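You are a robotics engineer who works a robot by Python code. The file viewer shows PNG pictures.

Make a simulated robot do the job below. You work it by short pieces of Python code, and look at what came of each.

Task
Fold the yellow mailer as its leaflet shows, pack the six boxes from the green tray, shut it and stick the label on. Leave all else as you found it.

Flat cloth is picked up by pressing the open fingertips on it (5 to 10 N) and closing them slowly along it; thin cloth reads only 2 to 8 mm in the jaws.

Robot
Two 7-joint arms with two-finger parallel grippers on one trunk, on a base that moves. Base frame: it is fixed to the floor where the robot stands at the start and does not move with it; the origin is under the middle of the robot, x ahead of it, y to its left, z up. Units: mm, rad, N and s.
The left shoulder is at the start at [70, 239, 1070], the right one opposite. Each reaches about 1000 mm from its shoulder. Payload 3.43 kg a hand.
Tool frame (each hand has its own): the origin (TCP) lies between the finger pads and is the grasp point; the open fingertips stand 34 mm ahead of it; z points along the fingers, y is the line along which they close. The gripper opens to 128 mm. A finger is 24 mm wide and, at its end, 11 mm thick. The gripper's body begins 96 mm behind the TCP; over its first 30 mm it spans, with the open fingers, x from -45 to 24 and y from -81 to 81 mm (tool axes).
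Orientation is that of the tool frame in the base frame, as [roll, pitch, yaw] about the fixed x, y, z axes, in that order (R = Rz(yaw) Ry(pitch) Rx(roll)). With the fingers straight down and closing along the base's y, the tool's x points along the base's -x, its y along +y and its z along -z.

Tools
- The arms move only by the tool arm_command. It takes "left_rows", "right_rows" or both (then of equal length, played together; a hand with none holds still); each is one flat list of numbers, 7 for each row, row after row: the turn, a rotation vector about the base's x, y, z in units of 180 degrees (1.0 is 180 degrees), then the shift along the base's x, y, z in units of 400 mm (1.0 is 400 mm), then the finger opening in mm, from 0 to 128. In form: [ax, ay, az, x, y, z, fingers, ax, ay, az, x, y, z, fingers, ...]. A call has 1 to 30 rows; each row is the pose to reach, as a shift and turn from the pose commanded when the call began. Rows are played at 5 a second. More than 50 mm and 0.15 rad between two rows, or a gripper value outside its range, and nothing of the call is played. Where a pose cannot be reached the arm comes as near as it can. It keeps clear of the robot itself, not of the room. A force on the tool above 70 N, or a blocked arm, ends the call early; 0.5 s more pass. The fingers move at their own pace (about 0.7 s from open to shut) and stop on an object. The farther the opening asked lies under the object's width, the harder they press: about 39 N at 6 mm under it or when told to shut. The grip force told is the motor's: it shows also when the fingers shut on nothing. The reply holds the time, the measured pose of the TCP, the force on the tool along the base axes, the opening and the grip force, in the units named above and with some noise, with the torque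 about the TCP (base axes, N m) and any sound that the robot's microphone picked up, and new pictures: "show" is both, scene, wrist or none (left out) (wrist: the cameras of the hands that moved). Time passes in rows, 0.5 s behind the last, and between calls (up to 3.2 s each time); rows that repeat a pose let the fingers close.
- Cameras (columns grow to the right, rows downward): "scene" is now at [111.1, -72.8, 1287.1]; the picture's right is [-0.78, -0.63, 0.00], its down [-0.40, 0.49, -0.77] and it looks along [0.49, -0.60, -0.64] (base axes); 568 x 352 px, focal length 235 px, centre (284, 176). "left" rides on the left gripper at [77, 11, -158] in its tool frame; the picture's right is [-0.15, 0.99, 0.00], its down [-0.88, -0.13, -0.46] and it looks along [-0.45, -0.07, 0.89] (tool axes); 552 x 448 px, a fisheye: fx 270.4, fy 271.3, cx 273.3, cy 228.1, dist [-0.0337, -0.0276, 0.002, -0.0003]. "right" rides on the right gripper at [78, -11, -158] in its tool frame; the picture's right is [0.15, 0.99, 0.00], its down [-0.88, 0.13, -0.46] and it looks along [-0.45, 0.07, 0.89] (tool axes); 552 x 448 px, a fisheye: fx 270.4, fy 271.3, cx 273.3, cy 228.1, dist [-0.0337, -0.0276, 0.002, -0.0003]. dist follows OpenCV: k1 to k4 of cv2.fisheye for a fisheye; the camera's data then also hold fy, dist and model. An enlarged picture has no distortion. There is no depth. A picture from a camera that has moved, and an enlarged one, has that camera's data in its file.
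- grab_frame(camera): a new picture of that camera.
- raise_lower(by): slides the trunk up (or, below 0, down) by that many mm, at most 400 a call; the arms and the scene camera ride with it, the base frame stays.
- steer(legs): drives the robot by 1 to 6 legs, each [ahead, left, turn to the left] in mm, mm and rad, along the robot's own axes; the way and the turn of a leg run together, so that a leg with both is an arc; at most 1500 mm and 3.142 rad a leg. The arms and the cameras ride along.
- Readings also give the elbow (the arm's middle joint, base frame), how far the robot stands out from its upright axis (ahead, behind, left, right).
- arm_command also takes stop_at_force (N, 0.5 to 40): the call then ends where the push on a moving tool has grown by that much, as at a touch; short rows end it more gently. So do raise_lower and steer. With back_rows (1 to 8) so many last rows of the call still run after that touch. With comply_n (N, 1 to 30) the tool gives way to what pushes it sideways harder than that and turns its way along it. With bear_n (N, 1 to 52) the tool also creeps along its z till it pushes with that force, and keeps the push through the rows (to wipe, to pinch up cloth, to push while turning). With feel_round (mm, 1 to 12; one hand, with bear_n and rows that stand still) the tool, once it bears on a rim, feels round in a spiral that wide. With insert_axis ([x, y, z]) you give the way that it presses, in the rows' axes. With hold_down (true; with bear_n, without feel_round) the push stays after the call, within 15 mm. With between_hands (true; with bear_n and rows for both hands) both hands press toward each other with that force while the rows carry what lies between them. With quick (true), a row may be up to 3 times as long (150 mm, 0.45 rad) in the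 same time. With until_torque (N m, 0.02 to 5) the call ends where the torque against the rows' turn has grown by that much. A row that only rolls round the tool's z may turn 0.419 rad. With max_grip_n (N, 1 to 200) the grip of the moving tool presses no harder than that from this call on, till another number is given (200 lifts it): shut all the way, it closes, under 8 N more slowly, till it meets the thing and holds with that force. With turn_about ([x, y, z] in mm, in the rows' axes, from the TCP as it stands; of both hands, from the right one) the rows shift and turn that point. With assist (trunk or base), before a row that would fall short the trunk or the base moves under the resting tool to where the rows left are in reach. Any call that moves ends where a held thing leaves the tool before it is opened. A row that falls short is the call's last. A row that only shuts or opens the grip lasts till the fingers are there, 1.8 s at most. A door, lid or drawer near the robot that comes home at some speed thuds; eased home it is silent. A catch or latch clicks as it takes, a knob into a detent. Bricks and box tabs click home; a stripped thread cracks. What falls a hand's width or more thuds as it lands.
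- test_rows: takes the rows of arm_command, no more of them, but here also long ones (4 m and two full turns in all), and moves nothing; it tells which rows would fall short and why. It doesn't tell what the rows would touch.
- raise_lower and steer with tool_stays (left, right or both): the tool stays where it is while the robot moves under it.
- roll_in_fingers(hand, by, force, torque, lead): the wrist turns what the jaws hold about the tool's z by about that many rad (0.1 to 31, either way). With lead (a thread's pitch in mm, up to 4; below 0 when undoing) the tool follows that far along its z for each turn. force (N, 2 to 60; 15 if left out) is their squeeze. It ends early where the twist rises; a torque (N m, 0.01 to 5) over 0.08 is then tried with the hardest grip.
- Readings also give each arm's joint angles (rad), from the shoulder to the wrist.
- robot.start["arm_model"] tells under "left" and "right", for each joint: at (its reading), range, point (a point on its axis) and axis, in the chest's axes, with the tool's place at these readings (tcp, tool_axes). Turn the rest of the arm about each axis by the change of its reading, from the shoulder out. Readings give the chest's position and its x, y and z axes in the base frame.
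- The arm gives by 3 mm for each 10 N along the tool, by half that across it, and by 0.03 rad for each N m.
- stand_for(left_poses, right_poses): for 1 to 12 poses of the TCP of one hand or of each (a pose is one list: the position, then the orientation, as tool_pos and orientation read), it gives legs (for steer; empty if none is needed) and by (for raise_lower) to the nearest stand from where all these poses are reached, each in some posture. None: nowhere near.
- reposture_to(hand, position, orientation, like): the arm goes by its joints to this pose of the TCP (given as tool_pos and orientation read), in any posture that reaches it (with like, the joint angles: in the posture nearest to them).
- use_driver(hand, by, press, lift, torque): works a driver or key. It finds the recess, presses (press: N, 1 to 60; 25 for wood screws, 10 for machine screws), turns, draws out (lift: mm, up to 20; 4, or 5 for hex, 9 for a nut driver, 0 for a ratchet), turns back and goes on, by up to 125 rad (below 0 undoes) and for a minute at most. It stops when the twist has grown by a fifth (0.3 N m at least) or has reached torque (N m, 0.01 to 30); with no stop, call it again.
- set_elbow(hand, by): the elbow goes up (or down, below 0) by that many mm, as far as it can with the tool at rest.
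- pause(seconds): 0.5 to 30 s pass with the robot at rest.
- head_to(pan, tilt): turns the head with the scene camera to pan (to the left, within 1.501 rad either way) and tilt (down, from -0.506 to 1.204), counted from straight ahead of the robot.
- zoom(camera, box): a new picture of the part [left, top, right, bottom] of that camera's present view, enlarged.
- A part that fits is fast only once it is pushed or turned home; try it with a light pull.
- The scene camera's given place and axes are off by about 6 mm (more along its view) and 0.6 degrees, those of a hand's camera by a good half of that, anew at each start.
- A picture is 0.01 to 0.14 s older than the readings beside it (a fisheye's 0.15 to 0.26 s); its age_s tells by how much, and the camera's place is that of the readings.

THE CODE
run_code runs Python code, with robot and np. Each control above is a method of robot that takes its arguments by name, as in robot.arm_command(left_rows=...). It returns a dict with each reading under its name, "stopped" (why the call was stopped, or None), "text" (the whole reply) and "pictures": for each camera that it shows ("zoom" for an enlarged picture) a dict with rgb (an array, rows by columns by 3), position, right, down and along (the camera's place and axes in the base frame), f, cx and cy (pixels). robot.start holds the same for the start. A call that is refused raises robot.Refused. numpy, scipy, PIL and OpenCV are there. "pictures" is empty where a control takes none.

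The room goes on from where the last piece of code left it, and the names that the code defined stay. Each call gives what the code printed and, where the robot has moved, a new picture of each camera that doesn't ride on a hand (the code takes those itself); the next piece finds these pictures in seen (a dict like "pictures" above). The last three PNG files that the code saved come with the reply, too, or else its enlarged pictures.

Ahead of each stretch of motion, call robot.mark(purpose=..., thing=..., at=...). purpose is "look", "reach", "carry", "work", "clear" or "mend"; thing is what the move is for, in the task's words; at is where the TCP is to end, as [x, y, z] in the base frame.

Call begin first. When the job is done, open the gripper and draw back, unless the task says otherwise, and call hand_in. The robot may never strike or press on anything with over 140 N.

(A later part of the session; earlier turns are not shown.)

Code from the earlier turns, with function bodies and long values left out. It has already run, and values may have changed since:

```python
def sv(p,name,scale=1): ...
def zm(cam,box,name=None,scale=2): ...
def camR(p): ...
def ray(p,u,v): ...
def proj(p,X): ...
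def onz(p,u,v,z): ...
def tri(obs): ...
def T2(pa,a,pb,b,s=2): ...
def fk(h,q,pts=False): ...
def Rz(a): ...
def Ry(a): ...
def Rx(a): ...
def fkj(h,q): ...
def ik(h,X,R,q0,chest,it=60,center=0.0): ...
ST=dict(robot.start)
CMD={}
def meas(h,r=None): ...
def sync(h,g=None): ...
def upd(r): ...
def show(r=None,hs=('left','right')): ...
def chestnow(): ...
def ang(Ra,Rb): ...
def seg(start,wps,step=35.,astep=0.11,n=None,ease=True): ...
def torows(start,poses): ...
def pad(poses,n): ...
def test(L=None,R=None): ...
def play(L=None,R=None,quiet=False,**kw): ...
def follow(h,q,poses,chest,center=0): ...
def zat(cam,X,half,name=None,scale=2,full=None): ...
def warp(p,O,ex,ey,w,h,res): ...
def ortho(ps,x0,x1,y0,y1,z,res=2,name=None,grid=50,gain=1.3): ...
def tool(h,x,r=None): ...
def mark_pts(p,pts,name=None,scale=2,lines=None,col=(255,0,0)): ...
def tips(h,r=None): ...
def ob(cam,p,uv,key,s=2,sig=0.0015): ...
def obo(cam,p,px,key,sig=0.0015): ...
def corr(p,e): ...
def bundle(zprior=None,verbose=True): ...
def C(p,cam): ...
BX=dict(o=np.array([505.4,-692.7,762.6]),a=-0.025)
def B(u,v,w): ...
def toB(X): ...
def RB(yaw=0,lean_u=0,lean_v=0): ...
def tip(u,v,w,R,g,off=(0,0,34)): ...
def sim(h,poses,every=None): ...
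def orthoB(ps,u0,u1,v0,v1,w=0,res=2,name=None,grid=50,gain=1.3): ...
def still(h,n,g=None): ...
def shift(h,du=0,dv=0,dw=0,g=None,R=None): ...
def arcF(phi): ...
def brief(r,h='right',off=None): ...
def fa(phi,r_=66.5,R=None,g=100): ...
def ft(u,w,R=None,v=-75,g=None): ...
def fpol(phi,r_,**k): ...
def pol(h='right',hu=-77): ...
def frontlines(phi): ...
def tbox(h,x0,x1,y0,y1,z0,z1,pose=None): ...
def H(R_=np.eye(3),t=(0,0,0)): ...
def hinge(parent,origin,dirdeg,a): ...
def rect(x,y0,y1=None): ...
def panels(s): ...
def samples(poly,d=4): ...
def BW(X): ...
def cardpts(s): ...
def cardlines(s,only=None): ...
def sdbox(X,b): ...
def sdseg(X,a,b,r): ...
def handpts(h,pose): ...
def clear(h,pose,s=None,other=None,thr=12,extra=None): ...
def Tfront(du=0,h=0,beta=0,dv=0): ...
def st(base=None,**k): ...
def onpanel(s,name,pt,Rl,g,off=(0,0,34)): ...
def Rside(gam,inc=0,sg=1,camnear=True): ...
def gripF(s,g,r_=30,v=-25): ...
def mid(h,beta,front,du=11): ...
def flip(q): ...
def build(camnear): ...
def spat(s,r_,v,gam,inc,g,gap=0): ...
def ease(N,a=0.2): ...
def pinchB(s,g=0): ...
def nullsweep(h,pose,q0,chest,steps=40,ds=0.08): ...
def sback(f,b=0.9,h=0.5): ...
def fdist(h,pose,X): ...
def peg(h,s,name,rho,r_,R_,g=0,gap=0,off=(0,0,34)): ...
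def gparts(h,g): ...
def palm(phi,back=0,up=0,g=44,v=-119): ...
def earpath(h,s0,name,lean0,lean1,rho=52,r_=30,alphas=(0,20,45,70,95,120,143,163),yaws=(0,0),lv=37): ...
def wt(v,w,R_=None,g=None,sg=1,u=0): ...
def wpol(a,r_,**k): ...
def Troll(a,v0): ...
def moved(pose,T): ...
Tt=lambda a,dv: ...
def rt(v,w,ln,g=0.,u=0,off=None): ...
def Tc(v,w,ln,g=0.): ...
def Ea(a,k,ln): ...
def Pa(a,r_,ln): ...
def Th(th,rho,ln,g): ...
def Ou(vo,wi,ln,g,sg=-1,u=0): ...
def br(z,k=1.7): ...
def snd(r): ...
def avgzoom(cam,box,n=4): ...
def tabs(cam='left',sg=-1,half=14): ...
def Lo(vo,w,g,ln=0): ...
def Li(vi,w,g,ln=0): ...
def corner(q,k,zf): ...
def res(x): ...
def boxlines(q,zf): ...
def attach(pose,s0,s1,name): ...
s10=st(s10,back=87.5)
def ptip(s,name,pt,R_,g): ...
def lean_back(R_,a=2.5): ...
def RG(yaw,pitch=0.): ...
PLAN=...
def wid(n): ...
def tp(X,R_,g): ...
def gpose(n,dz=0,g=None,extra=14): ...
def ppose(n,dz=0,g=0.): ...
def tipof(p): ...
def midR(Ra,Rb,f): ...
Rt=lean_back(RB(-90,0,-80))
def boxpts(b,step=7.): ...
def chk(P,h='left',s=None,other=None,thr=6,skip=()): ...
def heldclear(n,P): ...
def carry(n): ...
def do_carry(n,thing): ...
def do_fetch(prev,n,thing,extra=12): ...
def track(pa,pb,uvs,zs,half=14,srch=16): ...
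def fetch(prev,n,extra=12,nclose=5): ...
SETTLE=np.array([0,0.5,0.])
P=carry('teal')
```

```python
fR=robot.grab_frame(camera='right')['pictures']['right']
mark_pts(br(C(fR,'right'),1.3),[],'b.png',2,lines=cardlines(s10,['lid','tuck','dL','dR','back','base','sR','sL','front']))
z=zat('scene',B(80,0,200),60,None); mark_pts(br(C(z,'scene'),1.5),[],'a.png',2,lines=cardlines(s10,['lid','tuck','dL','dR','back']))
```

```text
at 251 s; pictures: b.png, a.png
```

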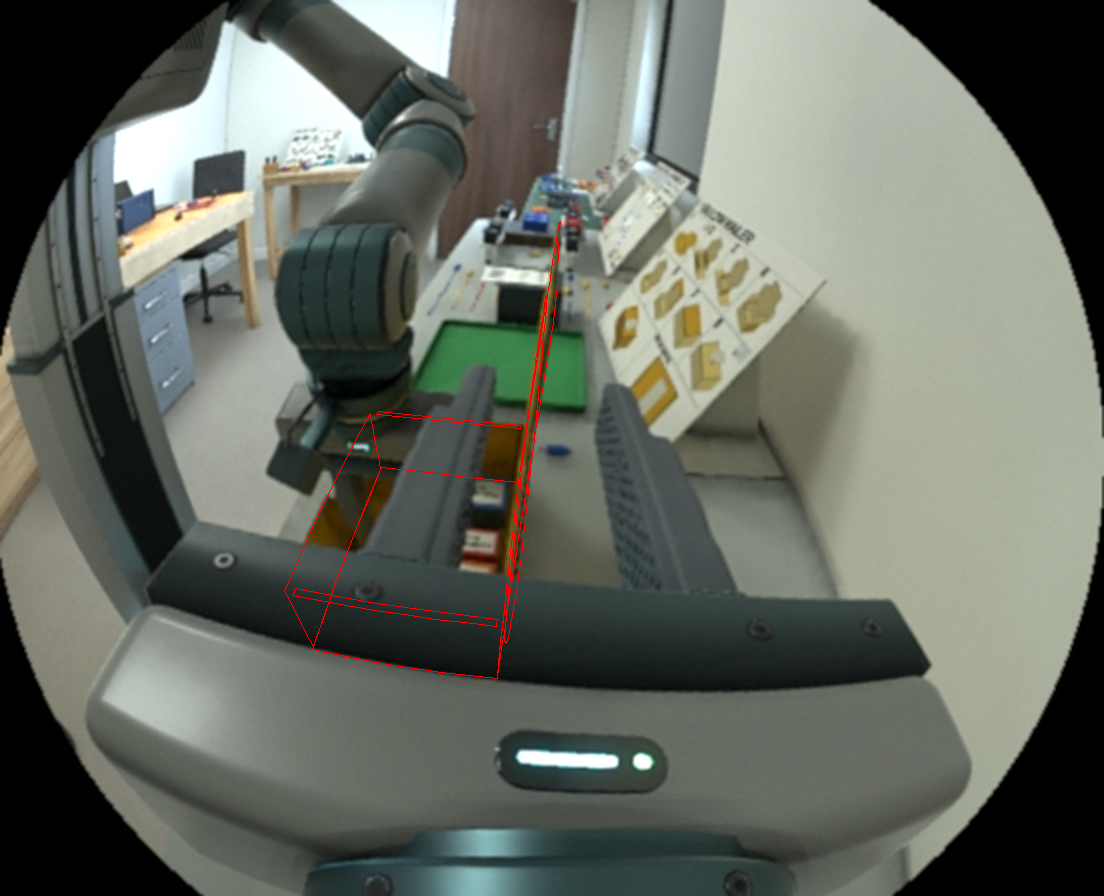

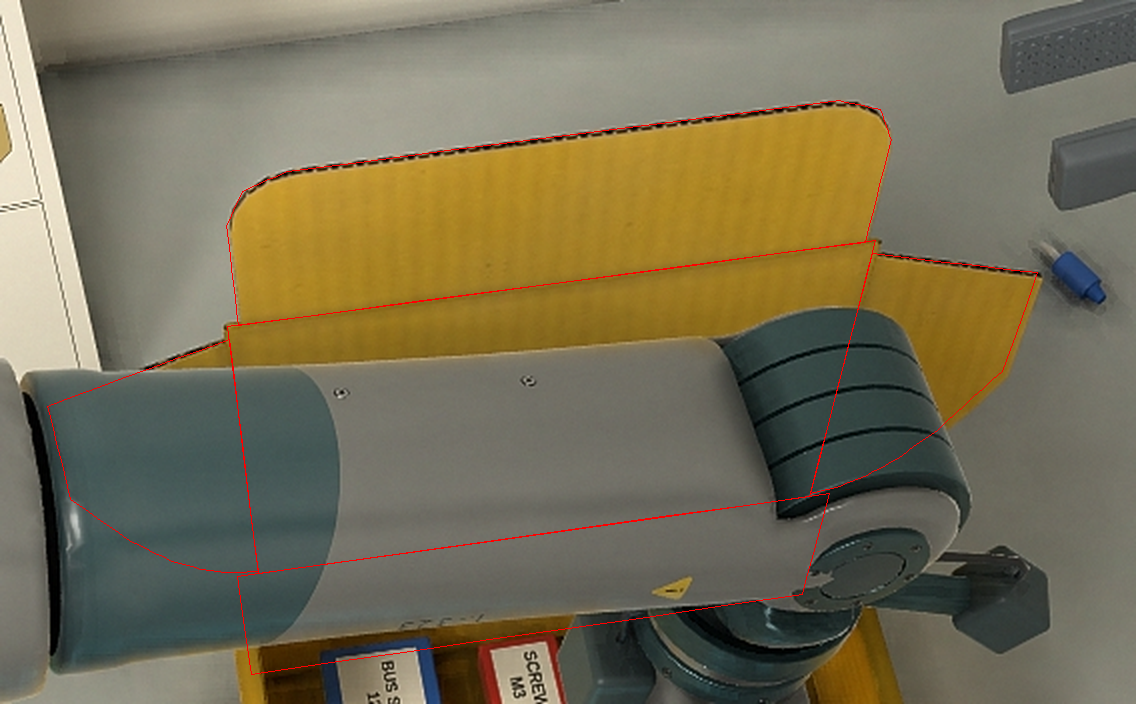

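```python
LB5=zat('right',np.array([520,-100,830.]),22,'c.png')
def flapgrip(sg,diag,g=0.,y=43,x=96):
    R_=lean_back(RB(90,0,sg*diag)); return ptip(s10,'dL' if sg>0 else 'dR',[y,-sg*x,0],R_,g)
def back_off(p,d,g=None): return [p[0]-p[1][:,2]*d,p[1],p[2] if g is None else g]
FL=flapgrip(1,18,30.); FR=flapgrip(-1,24,30.)
print(toB(tipof(FL)),toB(tipof(FR)))
P0=[CMD['left'][0].copy(),CMD['left'][1],44.]
rel=[[P0[0]+[0,0,1.2],P0[1],44.],[P0[0]+[0,0,2],P0[1],44.]]
PL=rel+seg(rel[-1],[[P0[0]+[0,0,40],P0[1],44.],tip(-24,15,100,RB(90,0,-7),44.),tip(0,105,195,RB(90,0,5),44.),tip(55,160,232,RB(90,1.5,14),44.),back_off(FL,50,44.),back_off(FL,25,44.),[FL[0],FL[1],44.]],step=40,astep=0.12)
chk(PL,'left',s10,[CMD['right']],thr=12)
Q=PL+[attach(FL,s10,st(s10,dL=a),'dL') for a in np.linspace(8,92,12)]+[attach(FL,s10,st(s10,dL=92,lid=a,back=87.5+min(2.5,a)),'dL') for a in np.linspace(5,40,8)]
o=sim('left',Q)
for i in (len(PL)-1,len(PL)+5,len(PL)+11,len(PL)+15,len(Q)-1): print('   ',i,toB(Q[i][0]).round(),o[i][0].round(2),round(o[i][1],1),o[i][2][3].round(),(Q[i][0]+Q[i][1]@[0,0,-236]).round())
test(L=Q)
for i,a in enumerate(np.linspace(8,92,12)): print(round(a),clear('left',attach(flapgrip(1,18,3.),s10,st(s10,dL=a),'dL'),st(s10,dL=a,tuck=54),None,thr=14),'|',clear('right',attach(flapgrip(-1,24,3.),s10,st(s10,dR=a),'dR'),st(s10,dR=a,tuck=54),attach(FL,s10,st(s10,dL=a),'dL'),thr=14))
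```

```text
[ 84.42 152.5  168.84] [  84.42 -152.5   168.84]
   left 0 [-28.  -4.   7.] f+/base:6 f-/base:6 table:7
   left 1 [-28.  -4.   8.] f+/base:7 f-/base:7 table:8
left n 35 maxerr 9.8 qend [ 1.2  -0.19 -2.5   1.97 -2.83  1.93  2.67] margin [1.76 0.22 0.07 0.43 0.03 0.08 0.33] elbow y min -379.0 z min 1082.0 end [ 468. -379. 1215.]
    14 [ 86. 163. 201.] [ 0.99  0.47 -1.29  1.71 -1.91  1.36 -0.4 ] 0.1 [ 441. -114. 1182.] [ 586. -420. 1188.]
    20 [ 47. 147. 203.] [ 0.87  0.42 -1.26  1.96 -2.31  1.53  0.62] 0.0 [ 418. -130. 1139.] [ 493. -456. 1192.]
    26 [ 32. 108. 203.] [ 0.77  0.19 -1.2   1.91 -2.58  1.9   1.39] 0.0 [ 404. -227. 1094.] [ 455. -547. 1193.]
    30 [-17. 108. 175.] [ 0.99  0.19 -1.83  2.08 -2.83  1.82  1.95] 9.8 [ 447. -228. 1147.] [ 323. -542. 1124.]
    34 [-46. 108. 137.] [ 1.2  -0.19 -2.5   1.97 -2.83  1.93  2.67] 1.5 [ 468. -379. 1215.] [ 239. -539. 1024.]
every row is in reach
8 f+/dL:1 f-/dL:2 | f+/dR:1 f-/dR:1
16 f+/dL:1 f-/dL:1 | f+/dR:1 f-/dR:1
23 f+/dL:1 f-/dL:1 | f+/dR:2 f-/dR:1
31 f+/dL:1 f-/dL:1 | f+/dR:1 f-/dR:1
39 f+/dL:1 f-/dL:1 | f+/dR:1 f-/dR:1
46 f+/dL:1 f-/dL:1 | f+/dR:1 f-/dR:1
54 f+/dL:1 f-/dL:1 | f+/dR:1 f-/dR:1
61 f+/dL:1 f-/dL:1 | f+/dR:1 f-/dR:1
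69 f+/dL:1 f-/dL:1 | f+/dR:1 f-/dR:1
77 f+/tuck:12 f+/dL:1 f-/dL:1 | f+/dR:1 f-/dR:1
84 f+/tuck:8 f+/dL:1 f-/dL:1 | f+/dR:1 f-/dR:1
92 f+/tuck:5 f-/tuck:12 f+/dL:1 f-/dL:1 | f+/tuck:14 f+/dR:2 f-/dR:1
at 251 s; pictures: scene, c.png
```

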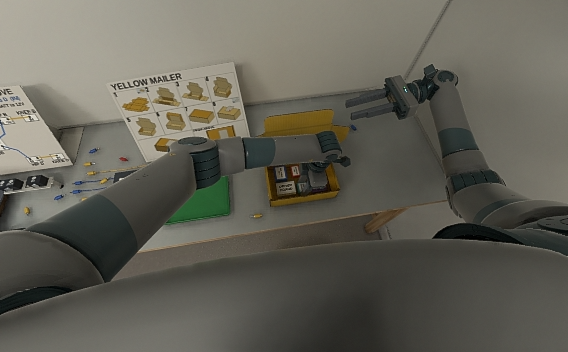

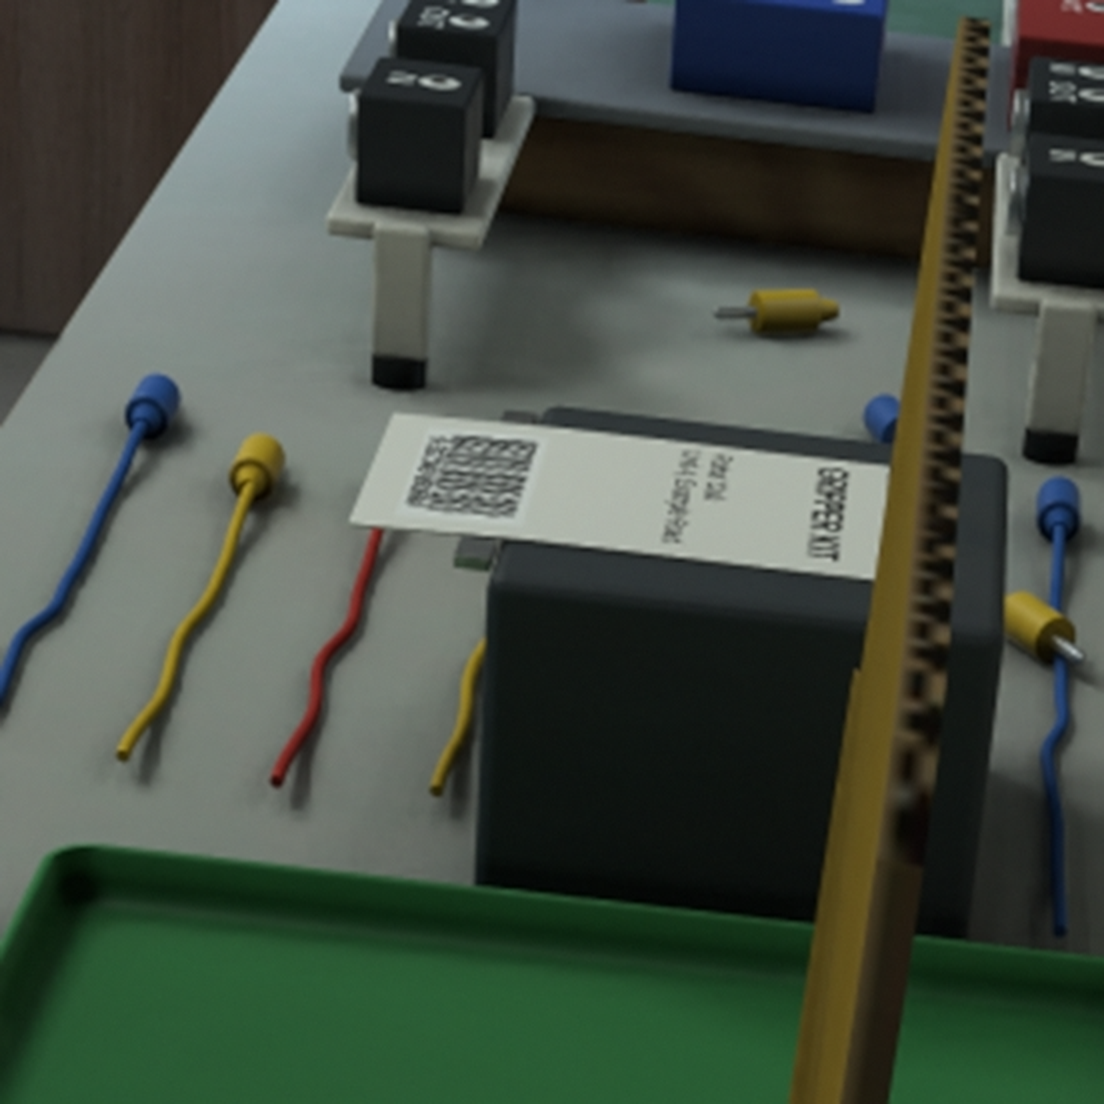

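```python
FL=flapgrip(1,20,30.,y=46); FR=flapgrip(-1,24,30.,y=45)
PL=rel+seg(rel[-1],[[P0[0]+[0,0,40],P0[1],44.],tip(-24,15,100,RB(90,0,-7),44.),tip(0,105,195,RB(90,0,5),44.),tip(55,163,232,RB(90,1.5,15),44.),back_off(FL,50,44.),back_off(FL,25,44.),[FL[0],FL[1],44.]],step=38,astep=0.12)
for p in PL[-5:]: p[2]=30.
T0=ptip(s10,'tuck',[36,-70,0],Rt,0.)
PR=still('right',6)+seg(CMD['right'],[[T0[0],T0[1],40.]],step=22)
for p in PR[6:]: p[2]=26.
PR+=[[T0[0],T0[1],0.] for _ in range(max(3,len(PL)-len(PR)))]
print(len(PL),len(PR)); chk(PL[2:],'left',s10,PR[2:],thr=10); chk(PR[:12],'right',s10,PL,thr=10)
rr=test(L=PL,R=PR); assert 'every row is in reach' in rr['text']
robot.mark(purpose='reach',thing='tuck flap and left dust flap of the yellow mailer',at=[float(x) for x in T0[0]])
r=play(L=PL,R=PR,show='wrist',quiet=True,max_grip_n=200)
brief(r,'left',[0,0,34]); brief(r,'right',[0,0,34]); print(snd(r))
mark_pts(br(C(r['pictures']['left'],'left'),1.3),[],'b.png',2,lines=cardlines(s10,['lid','tuck','dL','back']))
z=zat('scene',B(30,0,120),85,None); mark_pts(br(C(z,'scene'),1.5),[],'a.png',2,lines=cardlines(s10,['lid','tuck','dL','dR','back']))
```

```text
16 16
every row is in reach
t 255.0 left tipB [ 83.1 152.9 168.8] F_B [0.5 0.2 0.7] M [-0.02  0.01 -0.05] w 30.3 0.0  []
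t 255.0 right tipB [ 90.4 -69.5 255.4] F_B [-0.3  0.2  2.8] M [-0.09  0.04 -0.09] w 1.8 39.2  []
[]
at 255 s; pictures: scene, b.png, a.png
```

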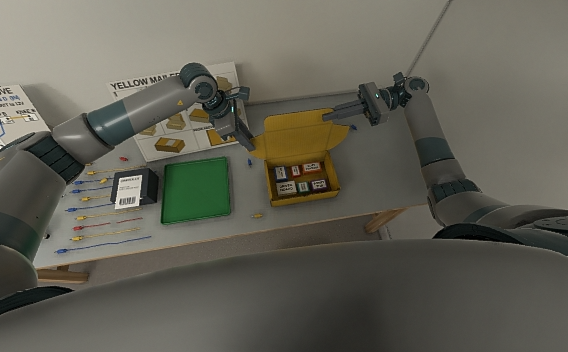

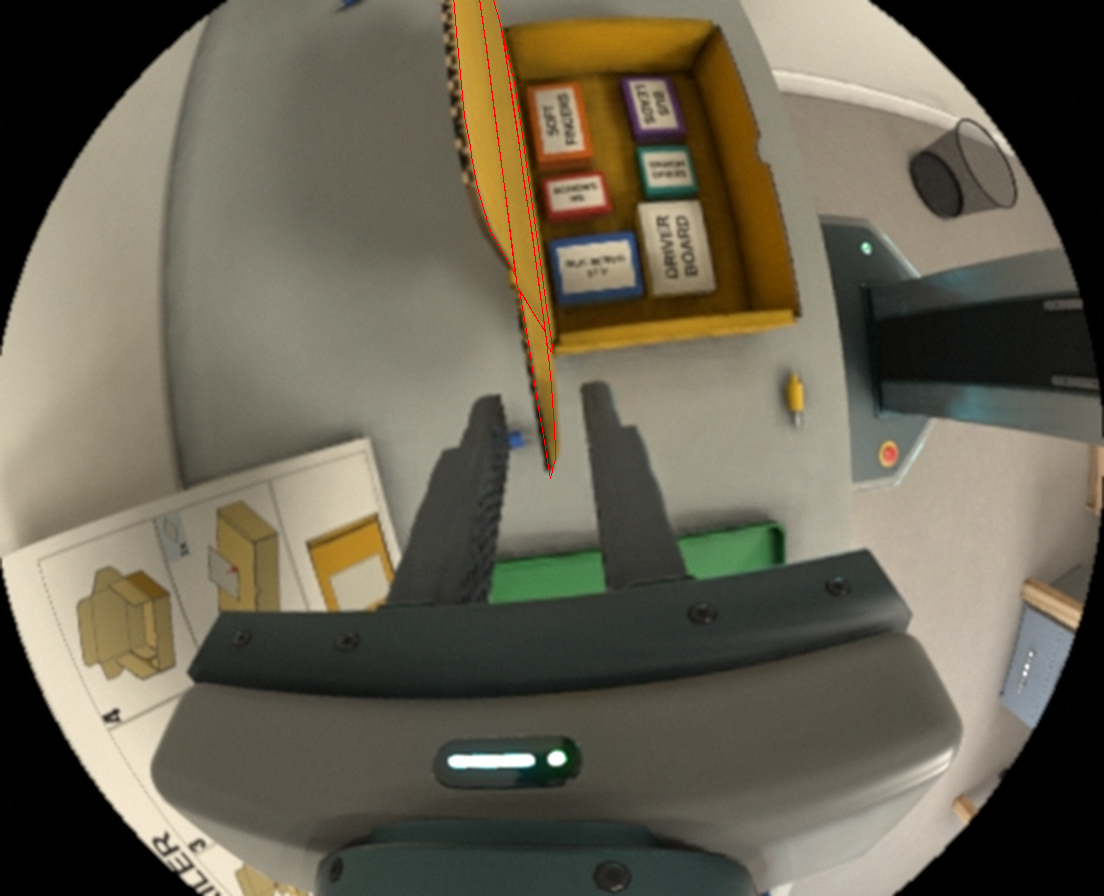

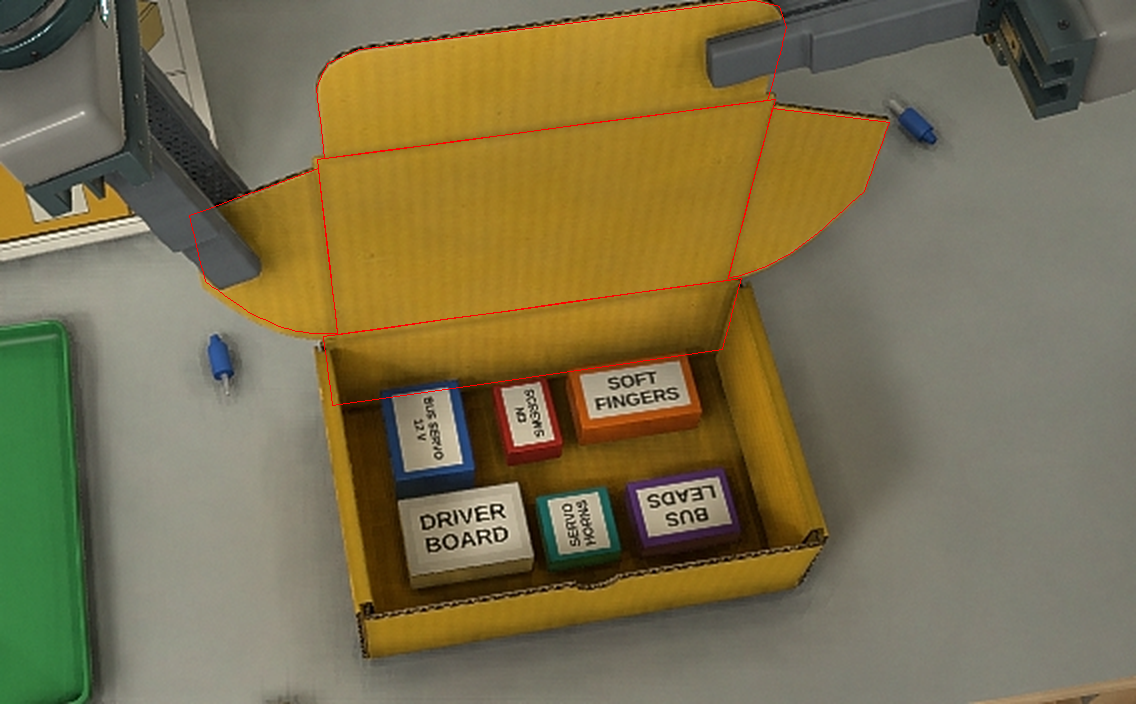

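```python
Tg=[T0[0],T0[1],0.]
ee=ease(15,0.15)
PR=[attach(Tg,s10,st(s10,tuck=104*f),'tuck') for f in ee]
for p,f in zip(PR,ee): p[0]=p[0]+[0,0,-0.5*min(1,3*f)]
for p,f in list(zip(PR,ee))[::3]+[(PR[-1],1)]: print(round(104*f),clear('right',p,st(s10,tuck=104*f),CMD['left'],thr=15))
o=sim('right',PR); rr=test(R=PR); assert 'every row is in reach' in rr['text']
robot.mark(purpose='work',thing='tuck flap of the yellow mailer',at=[float(x) for x in PR[-1][0]])
r=play(R=PR,show='wrist',quiet=True)
brief(r,'left',[0,0,34]); brief(r,'right',[0,0,34]); print(snd(r))
s=st(s10,tuck=104)
fL=robot.grab_frame(camera='left')['pictures']['left']; mark_pts(br(C(fL,'left'),1.3),[],'b.png',2,lines=cardlines(s,['lid','tuck','dL','back','sL','front']))
z=zat('scene',B(30,0,120),85,None); mark_pts(br(C(z,'scene'),1.5),[],'a.png',2,lines=cardlines(s,['lid','tuck','dL','dR','back','front']))
```

```text
2 f+/tuck:0 f-/tuck:-0
23 f+/tuck:-0 f-/tuck:-0
48 f+/tuck:-0 f-/tuck:0
72 f+/tuck:-0 f-/tuck:0
97 f+/tuck:-0 f-/tuck:0
104 f+/tuck:-0 f-/tuck:0
right n 15 maxerr 0.2 qend [ 0.16  0.3   0.21  1.36  1.86 -1.67 -0.17] margin [1.3  0.71 2.36 1.01 0.95 0.33 1.29] elbow y min -948.0 z min 992.0 end [ 156. -876.  992.]
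every row is in reach
t 258.3 left tipB [ 82.8 154.1 168.2] F_B [ 0.2  0.5 -0.1] M [-0.02  0.03 -0.03] w 30.3 0.1  []
t 258.3 right tipB [ 51.8 -71.2 215.2] F_B [-0.7 -3.8  6.8] M [ 0.13 -0.08  0.29] w 1.8 38.8  []
[]
at 258 s; pictures: scene, b.png, a.png
```

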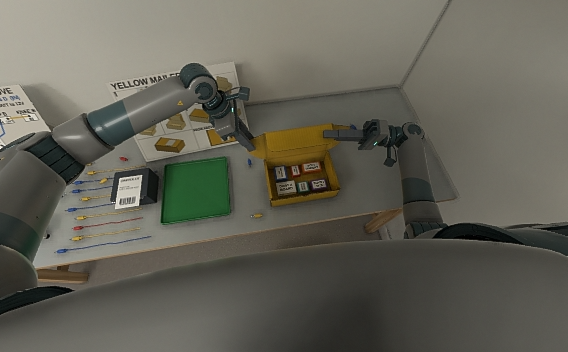

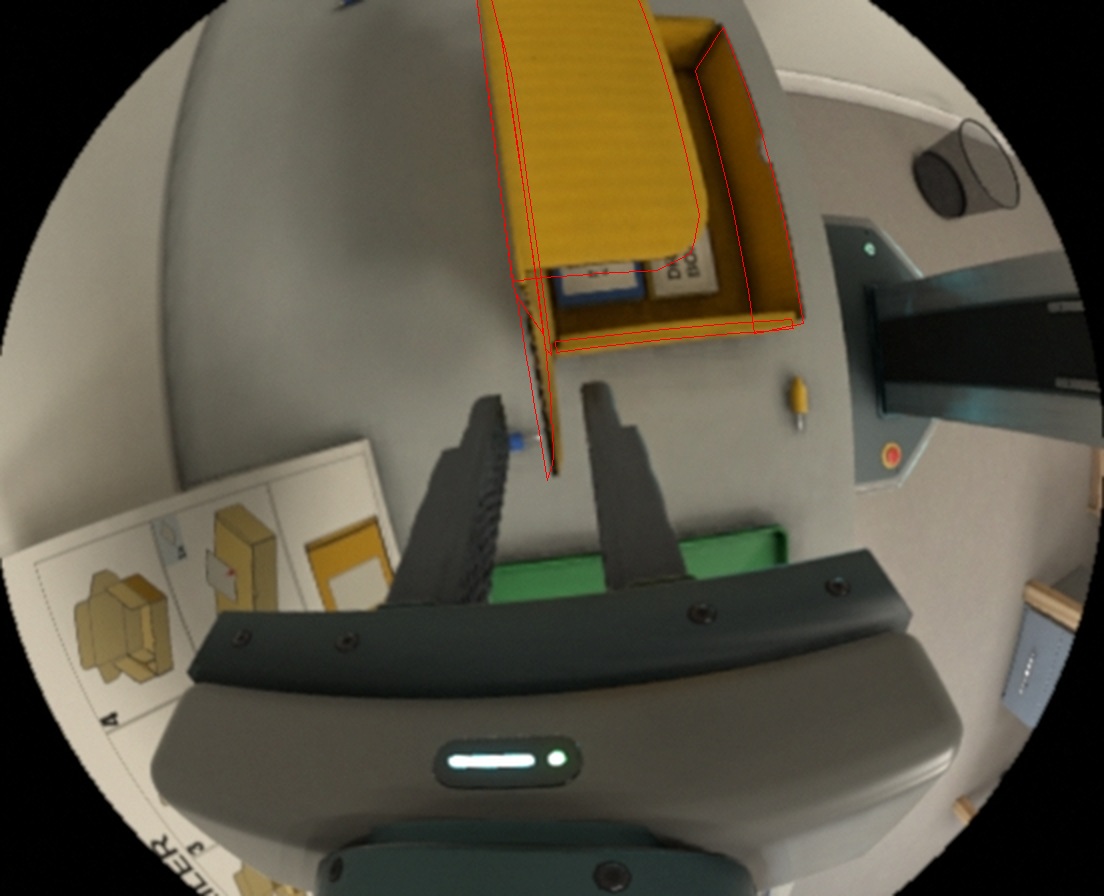

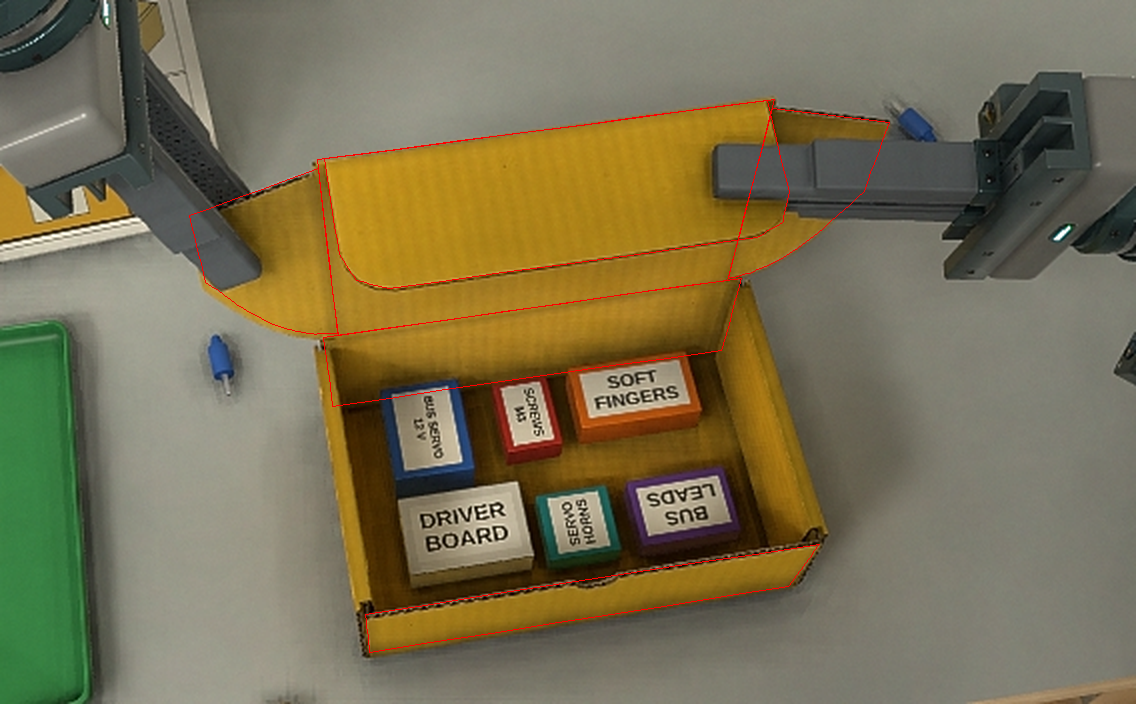

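```python
Tend=[CMD['right'][0].copy(),CMD['right'][1],0.]
sgU=np.sign(Tend[1][2,1])          # which finger is the upper one
def tuckpt(tau,rho,v): return BW((panels(st(s10,tuck=tau))['tuck'][0]@np.array([rho,v,-1.1,1]))[:3])
Xc=tuckpt(104,49,-88); offc=(Xc-Tend[0])@Tend[1]; print(offc)
def relax(tau,g):
    o_=offc.copy(); o_[1]=sgU*g/2
    return [tuckpt(tau,49,-88)-Tend[1]@o_,Tend[1],g]
A=[relax(102,12.),relax(93,24.),relax(80,38.),relax(66,48.),relax(52,54.),relax(42,54.)]
s11=st(s10,tuck=52)
for p,t_ in zip(A,[102,93,80,66,52,52]): print(t_,toB(tipof(p)).round(),clear('right',p,st(s10,tuck=t_),None,thr=12))
out=back_off(A[-1],58)
FRg=[FR[0],FR[1],30.]
mid=tp(B(78,-160,250),midR(Tend[1],FR[1],0.55),44.)
PR=A+seg(A[-1],[out,mid,back_off(FRg,55,34.),back_off(FRg,25),FRg],step=30,astep=0.14)
for p in PR[len(A):]: p[2]=54. if toB(tipof(p))[1]>-135 else 32.
print(len(PR)); 
for p in PR[len(A):]: print(toB(tipof(p)).round(),p[2],clear('right',p,s11,None,thr=14))
o=sim('right',PR); rr=test(R=PR)
```

```text
[ 9.57  1.52 14.03]
102 [ 52. -70. 210.] f+/tuck:1 f-/tuck:10
93 [ 53. -70. 212.] f+/tuck:-0
80 [ 56. -70. 216.] f+/tuck:-0
66 [ 61. -70. 223.] f-/lid:6 f+/tuck:-1 f-/dR:10
52 [ 68. -70. 229.] f-/lid:-1 f+/tuck:-2 f-/dR:3
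52 [ 74. -70. 235.] f-/lid:-5 f+/tuck:5 f-/tuck:10 f-/dR:-3
27
[ 73. -77. 235.] 54.0 f-/lid:-4 f+/tuck:4 f-/tuck:10 f-/dR:-2
[ 69. -96. 234.] 54.0 f-/lid:-2 f+/tuck:5 f-/tuck:11 f-/dR:-1
[  65. -122.  234.] 54.0 f-/dR:2
[  64. -131.  233.] 54.0 f-/dR:2
[  64. -137.  234.] 32.0 f-/dR:8
[  65. -142.  237.] 32.0 f-/dR:13
[  68. -147.  241.] 32.0 
[  70. -150.  245.] 32.0 
[  73. -154.  249.] 32.0 
[  76. -157.  251.] 32.0 
[  78. -159.  251.] 32.0 
[  79. -162.  248.] 32.0 
[  80. -164.  245.] 32.0 
[  81. -167.  241.] 32.0 
[  82. -170.  236.] 32.0 
[  84. -173.  230.] 32.0 
[  86. -175.  224.] 32.0 
[  86. -175.  215.] 32.0 
[  85. -163.  188.] 32.0 
[  85. -157.  174.] 32.0 
[  84. -154.  169.] 32.0 
right n 27 maxerr 0.2 qend [ 0.49  0.61 -0.32  1.64  1.15 -1.8  -1.14] margin [1.32 0.72 2.25 0.85 0.94 0.04 1.86] elbow y min -998.0 z min 994.0 end [ 247. -983. 1088.]
every row is in reach
at 258 s; pictures: scene
```

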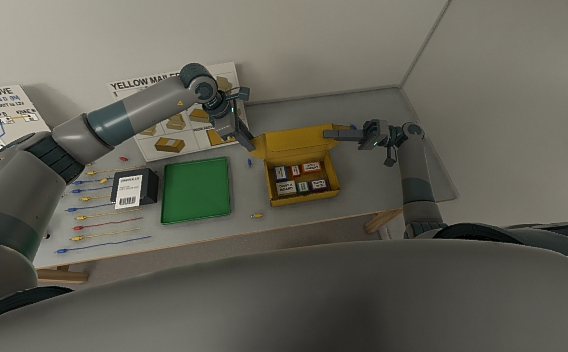

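```python
A=[tp(B(u,-70,w),Tend[1],g) for u,w,g in [(52,213,12.),(52,215,26.),(53,222,40.),(54,232,50.),(55,242,56.),(55,246,56.)]]
for p,t_ in zip(A,[98,88,75,63,52,52]): print(t_,toB(tipof(p)).round(),clear('right',p,st(s10,tuck=t_),None,thr=14))
for t_ in (44,48,56,62): print('rest',t_,clear('right',A[-1],st(s10,tuck=t_),None,thr=14))
out=back_off(A[-1],56)
mid=tp(B(72,-160,254),midR(Tend[1],FR[1],0.55),44.)
PR=A+seg(A[-1],[out,mid,back_off(FRg,55,34.),back_off(FRg,25),FRg],step=30,astep=0.14)
for p in PR[len(A):]: p[2]=56. if toB(tipof(p))[1]>-130 else 32.
print(len(PR)); 
for p in PR[len(A):]:
    c=clear('right',p,s11,None,thr=13)
    if c: print(toB(tipof(p)).round(),p[2],c)
o=sim('right',PR); rr=test(R=PR)
```

```text
98 [ 52. -70. 213.] f+/tuck:-0 f-/tuck:9
88 [ 52. -70. 215.] f+/tuck:-1
75 [ 53. -70. 222.] f+/tuck:0
63 [ 54. -70. 232.] f-/lid:13 f+/tuck:1
52 [ 55. -70. 242.] f-/lid:12 f+/tuck:2 f-/tuck:13
52 [ 55. -70. 246.] f-/lid:12 f+/tuck:6 f-/tuck:10
rest 44 f-/lid:12 f+/tuck:0 f-/tuck:11
rest 48 f-/lid:12 f+/tuck:3 f-/tuck:10
rest 56 f-/lid:12 f+/tuck:10 f-/tuck:9
rest 62 f-/lid:12 f-/tuck:7
27
[ 54. -76. 246.] 56.0 f+/tuck:5 f-/tuck:10
[ 50. -96. 245.] 56.0 f+/tuck:8
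right n 27 maxerr 0.2 qend [ 0.49  0.61 -0.32  1.64  1.15 -1.8  -1.14] margin [1.31 0.72 2.25 0.85 0.92 0.03 1.86] elbow y min -997.0 z min 994.0 end [ 247. -982. 1087.]
every row is in reach
at 258 s; pictures: scene
```

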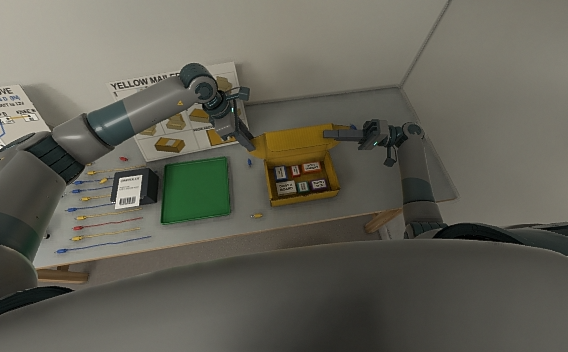

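```python
robot.mark(purpose='reach',thing='right dust flap of the yellow mailer',at=[float(x) for x in PR[-1][0]])
r=play(R=PR,show='wrist',quiet=True)
brief(r,'left',[0,0,34]); brief(r,'right',[0,0,34]); print(snd(r),r['right_joint angles'],r['right_elbow'])
s=s11
fL=robot.grab_frame(camera='left')['pictures']['left']; mark_pts(br(C(fL,'left'),1.3),[],'b.png',2,lines=cardlines(s,['lid','tuck','dL','back','sL','front']))
mark_pts(br(C(r['pictures']['right'],'right'),1.3),[],'c.png',2,lines=cardlines(s,['lid','tuck','dR','back','sR','front']))
z=zat('scene',B(30,0,120),85,None); mark_pts(br(C(z,'scene'),1.5),[],'a.png',2,lines=cardlines(s,['lid','tuck','dL','dR','back','front']))
```

```text
t 265.2 left tipB [ 83.  154.1 168.1] F_B [-0.   0.1 -0.6] M [ 0.02 -0.01  0.  ] w 30.3 0.1  []
t 265.2 right tipB [  84.7 -153.5  168.1] F_B [ 0.6 -0.4  0.2] M [ 0.01  0.   -0.03] w 31.5 0.1  []
[] [0.557, 0.742, -0.531, 1.653, 1.3, -1.63, -1.073] [246.8, -1023.5, 1124.2]
at 265 s; pictures: scene, b.png, c.png, a.png
```

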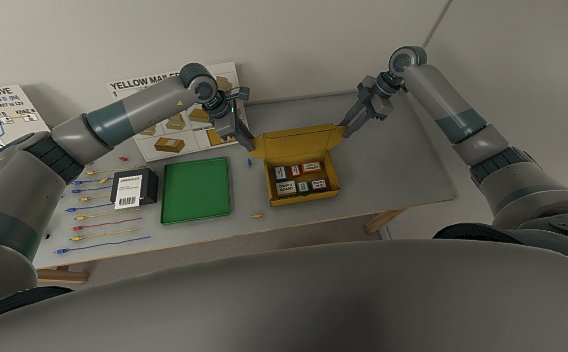

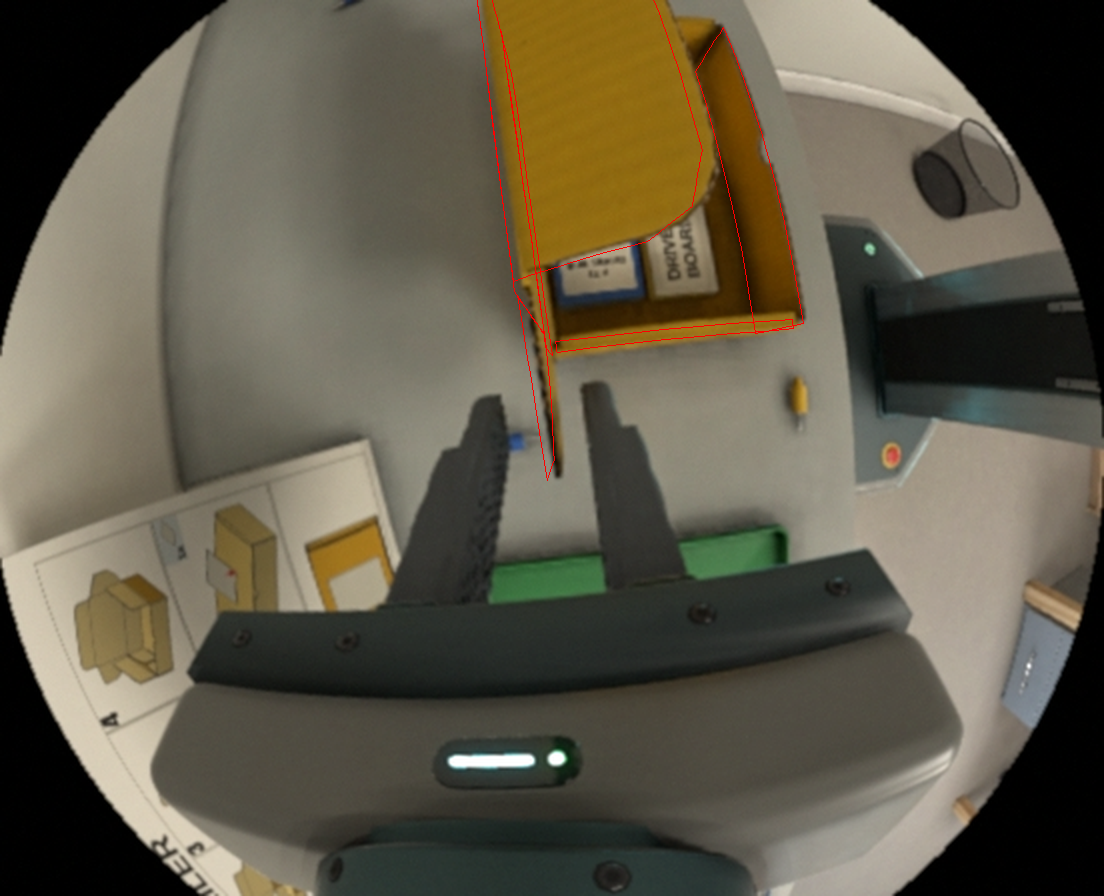

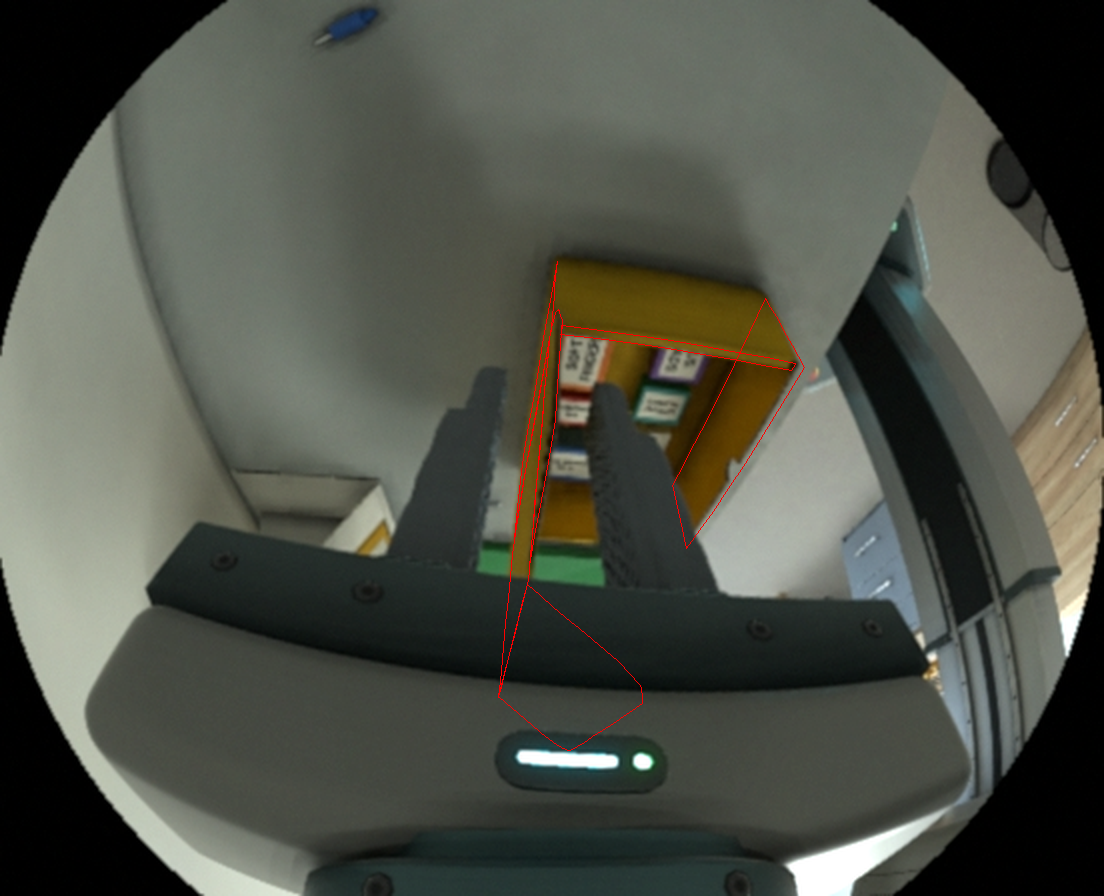

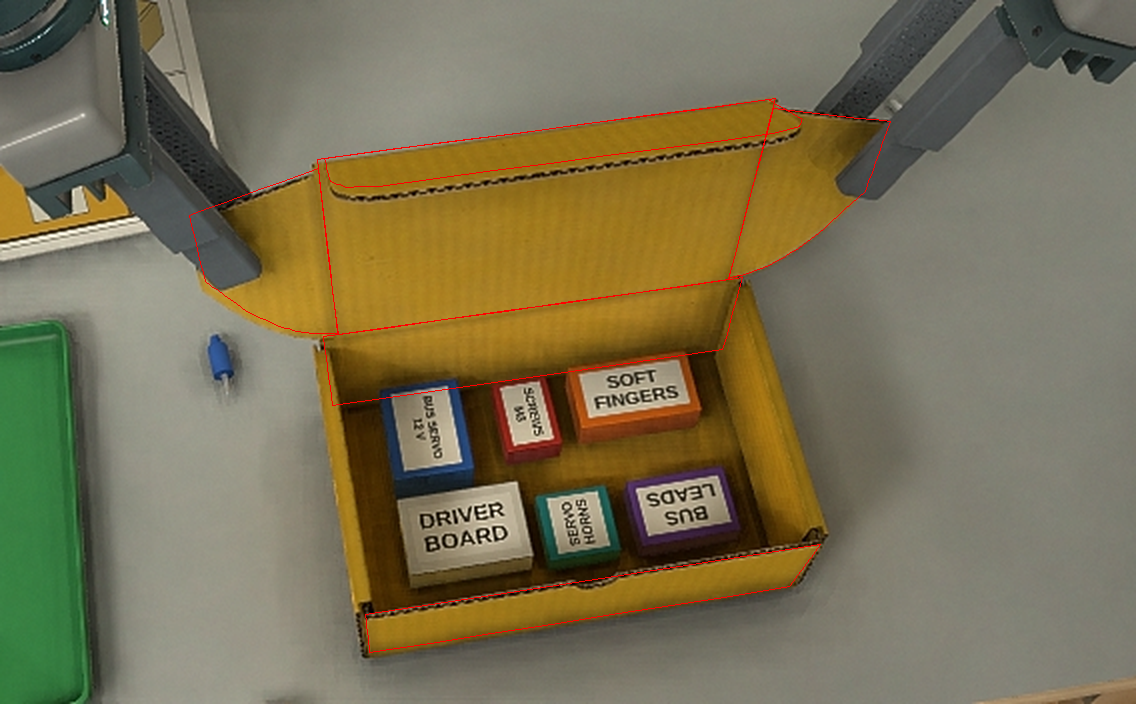

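```python
s11=st(s10,tuck=56)
FL0=[FL[0],FL[1],0.]; FR0=[FR[0],FR[1],0.]
ee=ease(14,0.15); DF=92.
PL=[FL0]*3+[attach(FL0,s10,st(s10,dL=DF*f),'dL') for f in ee]
PR=[FR0]*3+[attach(FR0,s10,st(s10,dR=DF*f),'dR') for f in ee]
print(clear('left',[PL[-1][0],PL[-1][1],3],st(s11,dL=DF,dR=DF),PR[-1],thr=20),'|',clear('right',[PR[-1][0],PR[-1][1],3],st(s11,dL=DF,dR=DF),PL[-1],thr=20))
o=sim('left',PL); o=sim('right',PR); rr=test(L=PL,R=PR); assert 'every row is in reach' in rr['text']
robot.mark(purpose='work',thing='dust flaps of the yellow mailer',at=[float(x) for x in PR[-1][0]])
r=play(L=PL,R=PR,show='wrist',quiet=True)
brief(r,'left',[0,0,34]); brief(r,'right',[0,0,34]); print(snd(r),r['left_joint angles'],r['right_joint angles'],r['right_elbow'])
s=st(s11,dL=DF,dR=DF)
mark_pts(br(C(r['pictures']['left'],'left'),1.3),[],'b.png',2,lines=cardlines(s,['lid','tuck','dL','back','sL','front']))
mark_pts(br(C(r['pictures']['right'],'right'),1.3),[],'c.png',2,lines=cardlines(s,['lid','tuck','dR','back','sR','front']))
z=zat('scene',B(30,0,120),85,None); mark_pts(br(C(z,'scene'),1.5),[],'a.png',2,lines=cardlines(s,['lid','tuck','dL','dR','back','front']))
```

```text
f+/tuck:8 f-/tuck:15 f+/dL:1 f-/dL:1 | f+/tuck:13 f-/tuck:19 f+/dR:1 f-/dR:1
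left n 17 maxerr 0.1 qend [ 0.75  0.18 -1.2   1.94 -2.64  1.92  1.38] margin [1.9  0.58 1.29 0.5  0.22 0.09 1.62] elbow y min -229.0 z min 1083.0 end [ 397. -229. 1083.]
right n 17 maxerr 0.1 qend [ 0.26  0.5  -0.45  2.22  0.4  -1.86  0.68] margin [1.4  0.9  2.03 0.29 1.57 0.15 1.92] elbow y min -1036.0 z min 1026.0 end [ 181. -936. 1026.]
every row is in reach
t 269.4 left tipB [ 37.5 108.4 170.3] F_B [ 0.6  1.9 -0.9] M [0.06 0.55 0.03] w 1.7 39.2  []
t 269.4 right tipB [  40.6 -107.5  169.8] F_B [-0.5 -2.2 -1.9] M [ 0.   -0.57 -0.01] w 1.8 39.2  []
[] [0.922, 0.232, -1.395, 1.946, -2.478, 1.805, 1.564] [0.244, 0.487, -0.442, 2.232, 0.372, -1.859, 0.667] [175.5, -929.9, 1023.6]
at 269 s; pictures: scene, b.png, c.png, a.png
```

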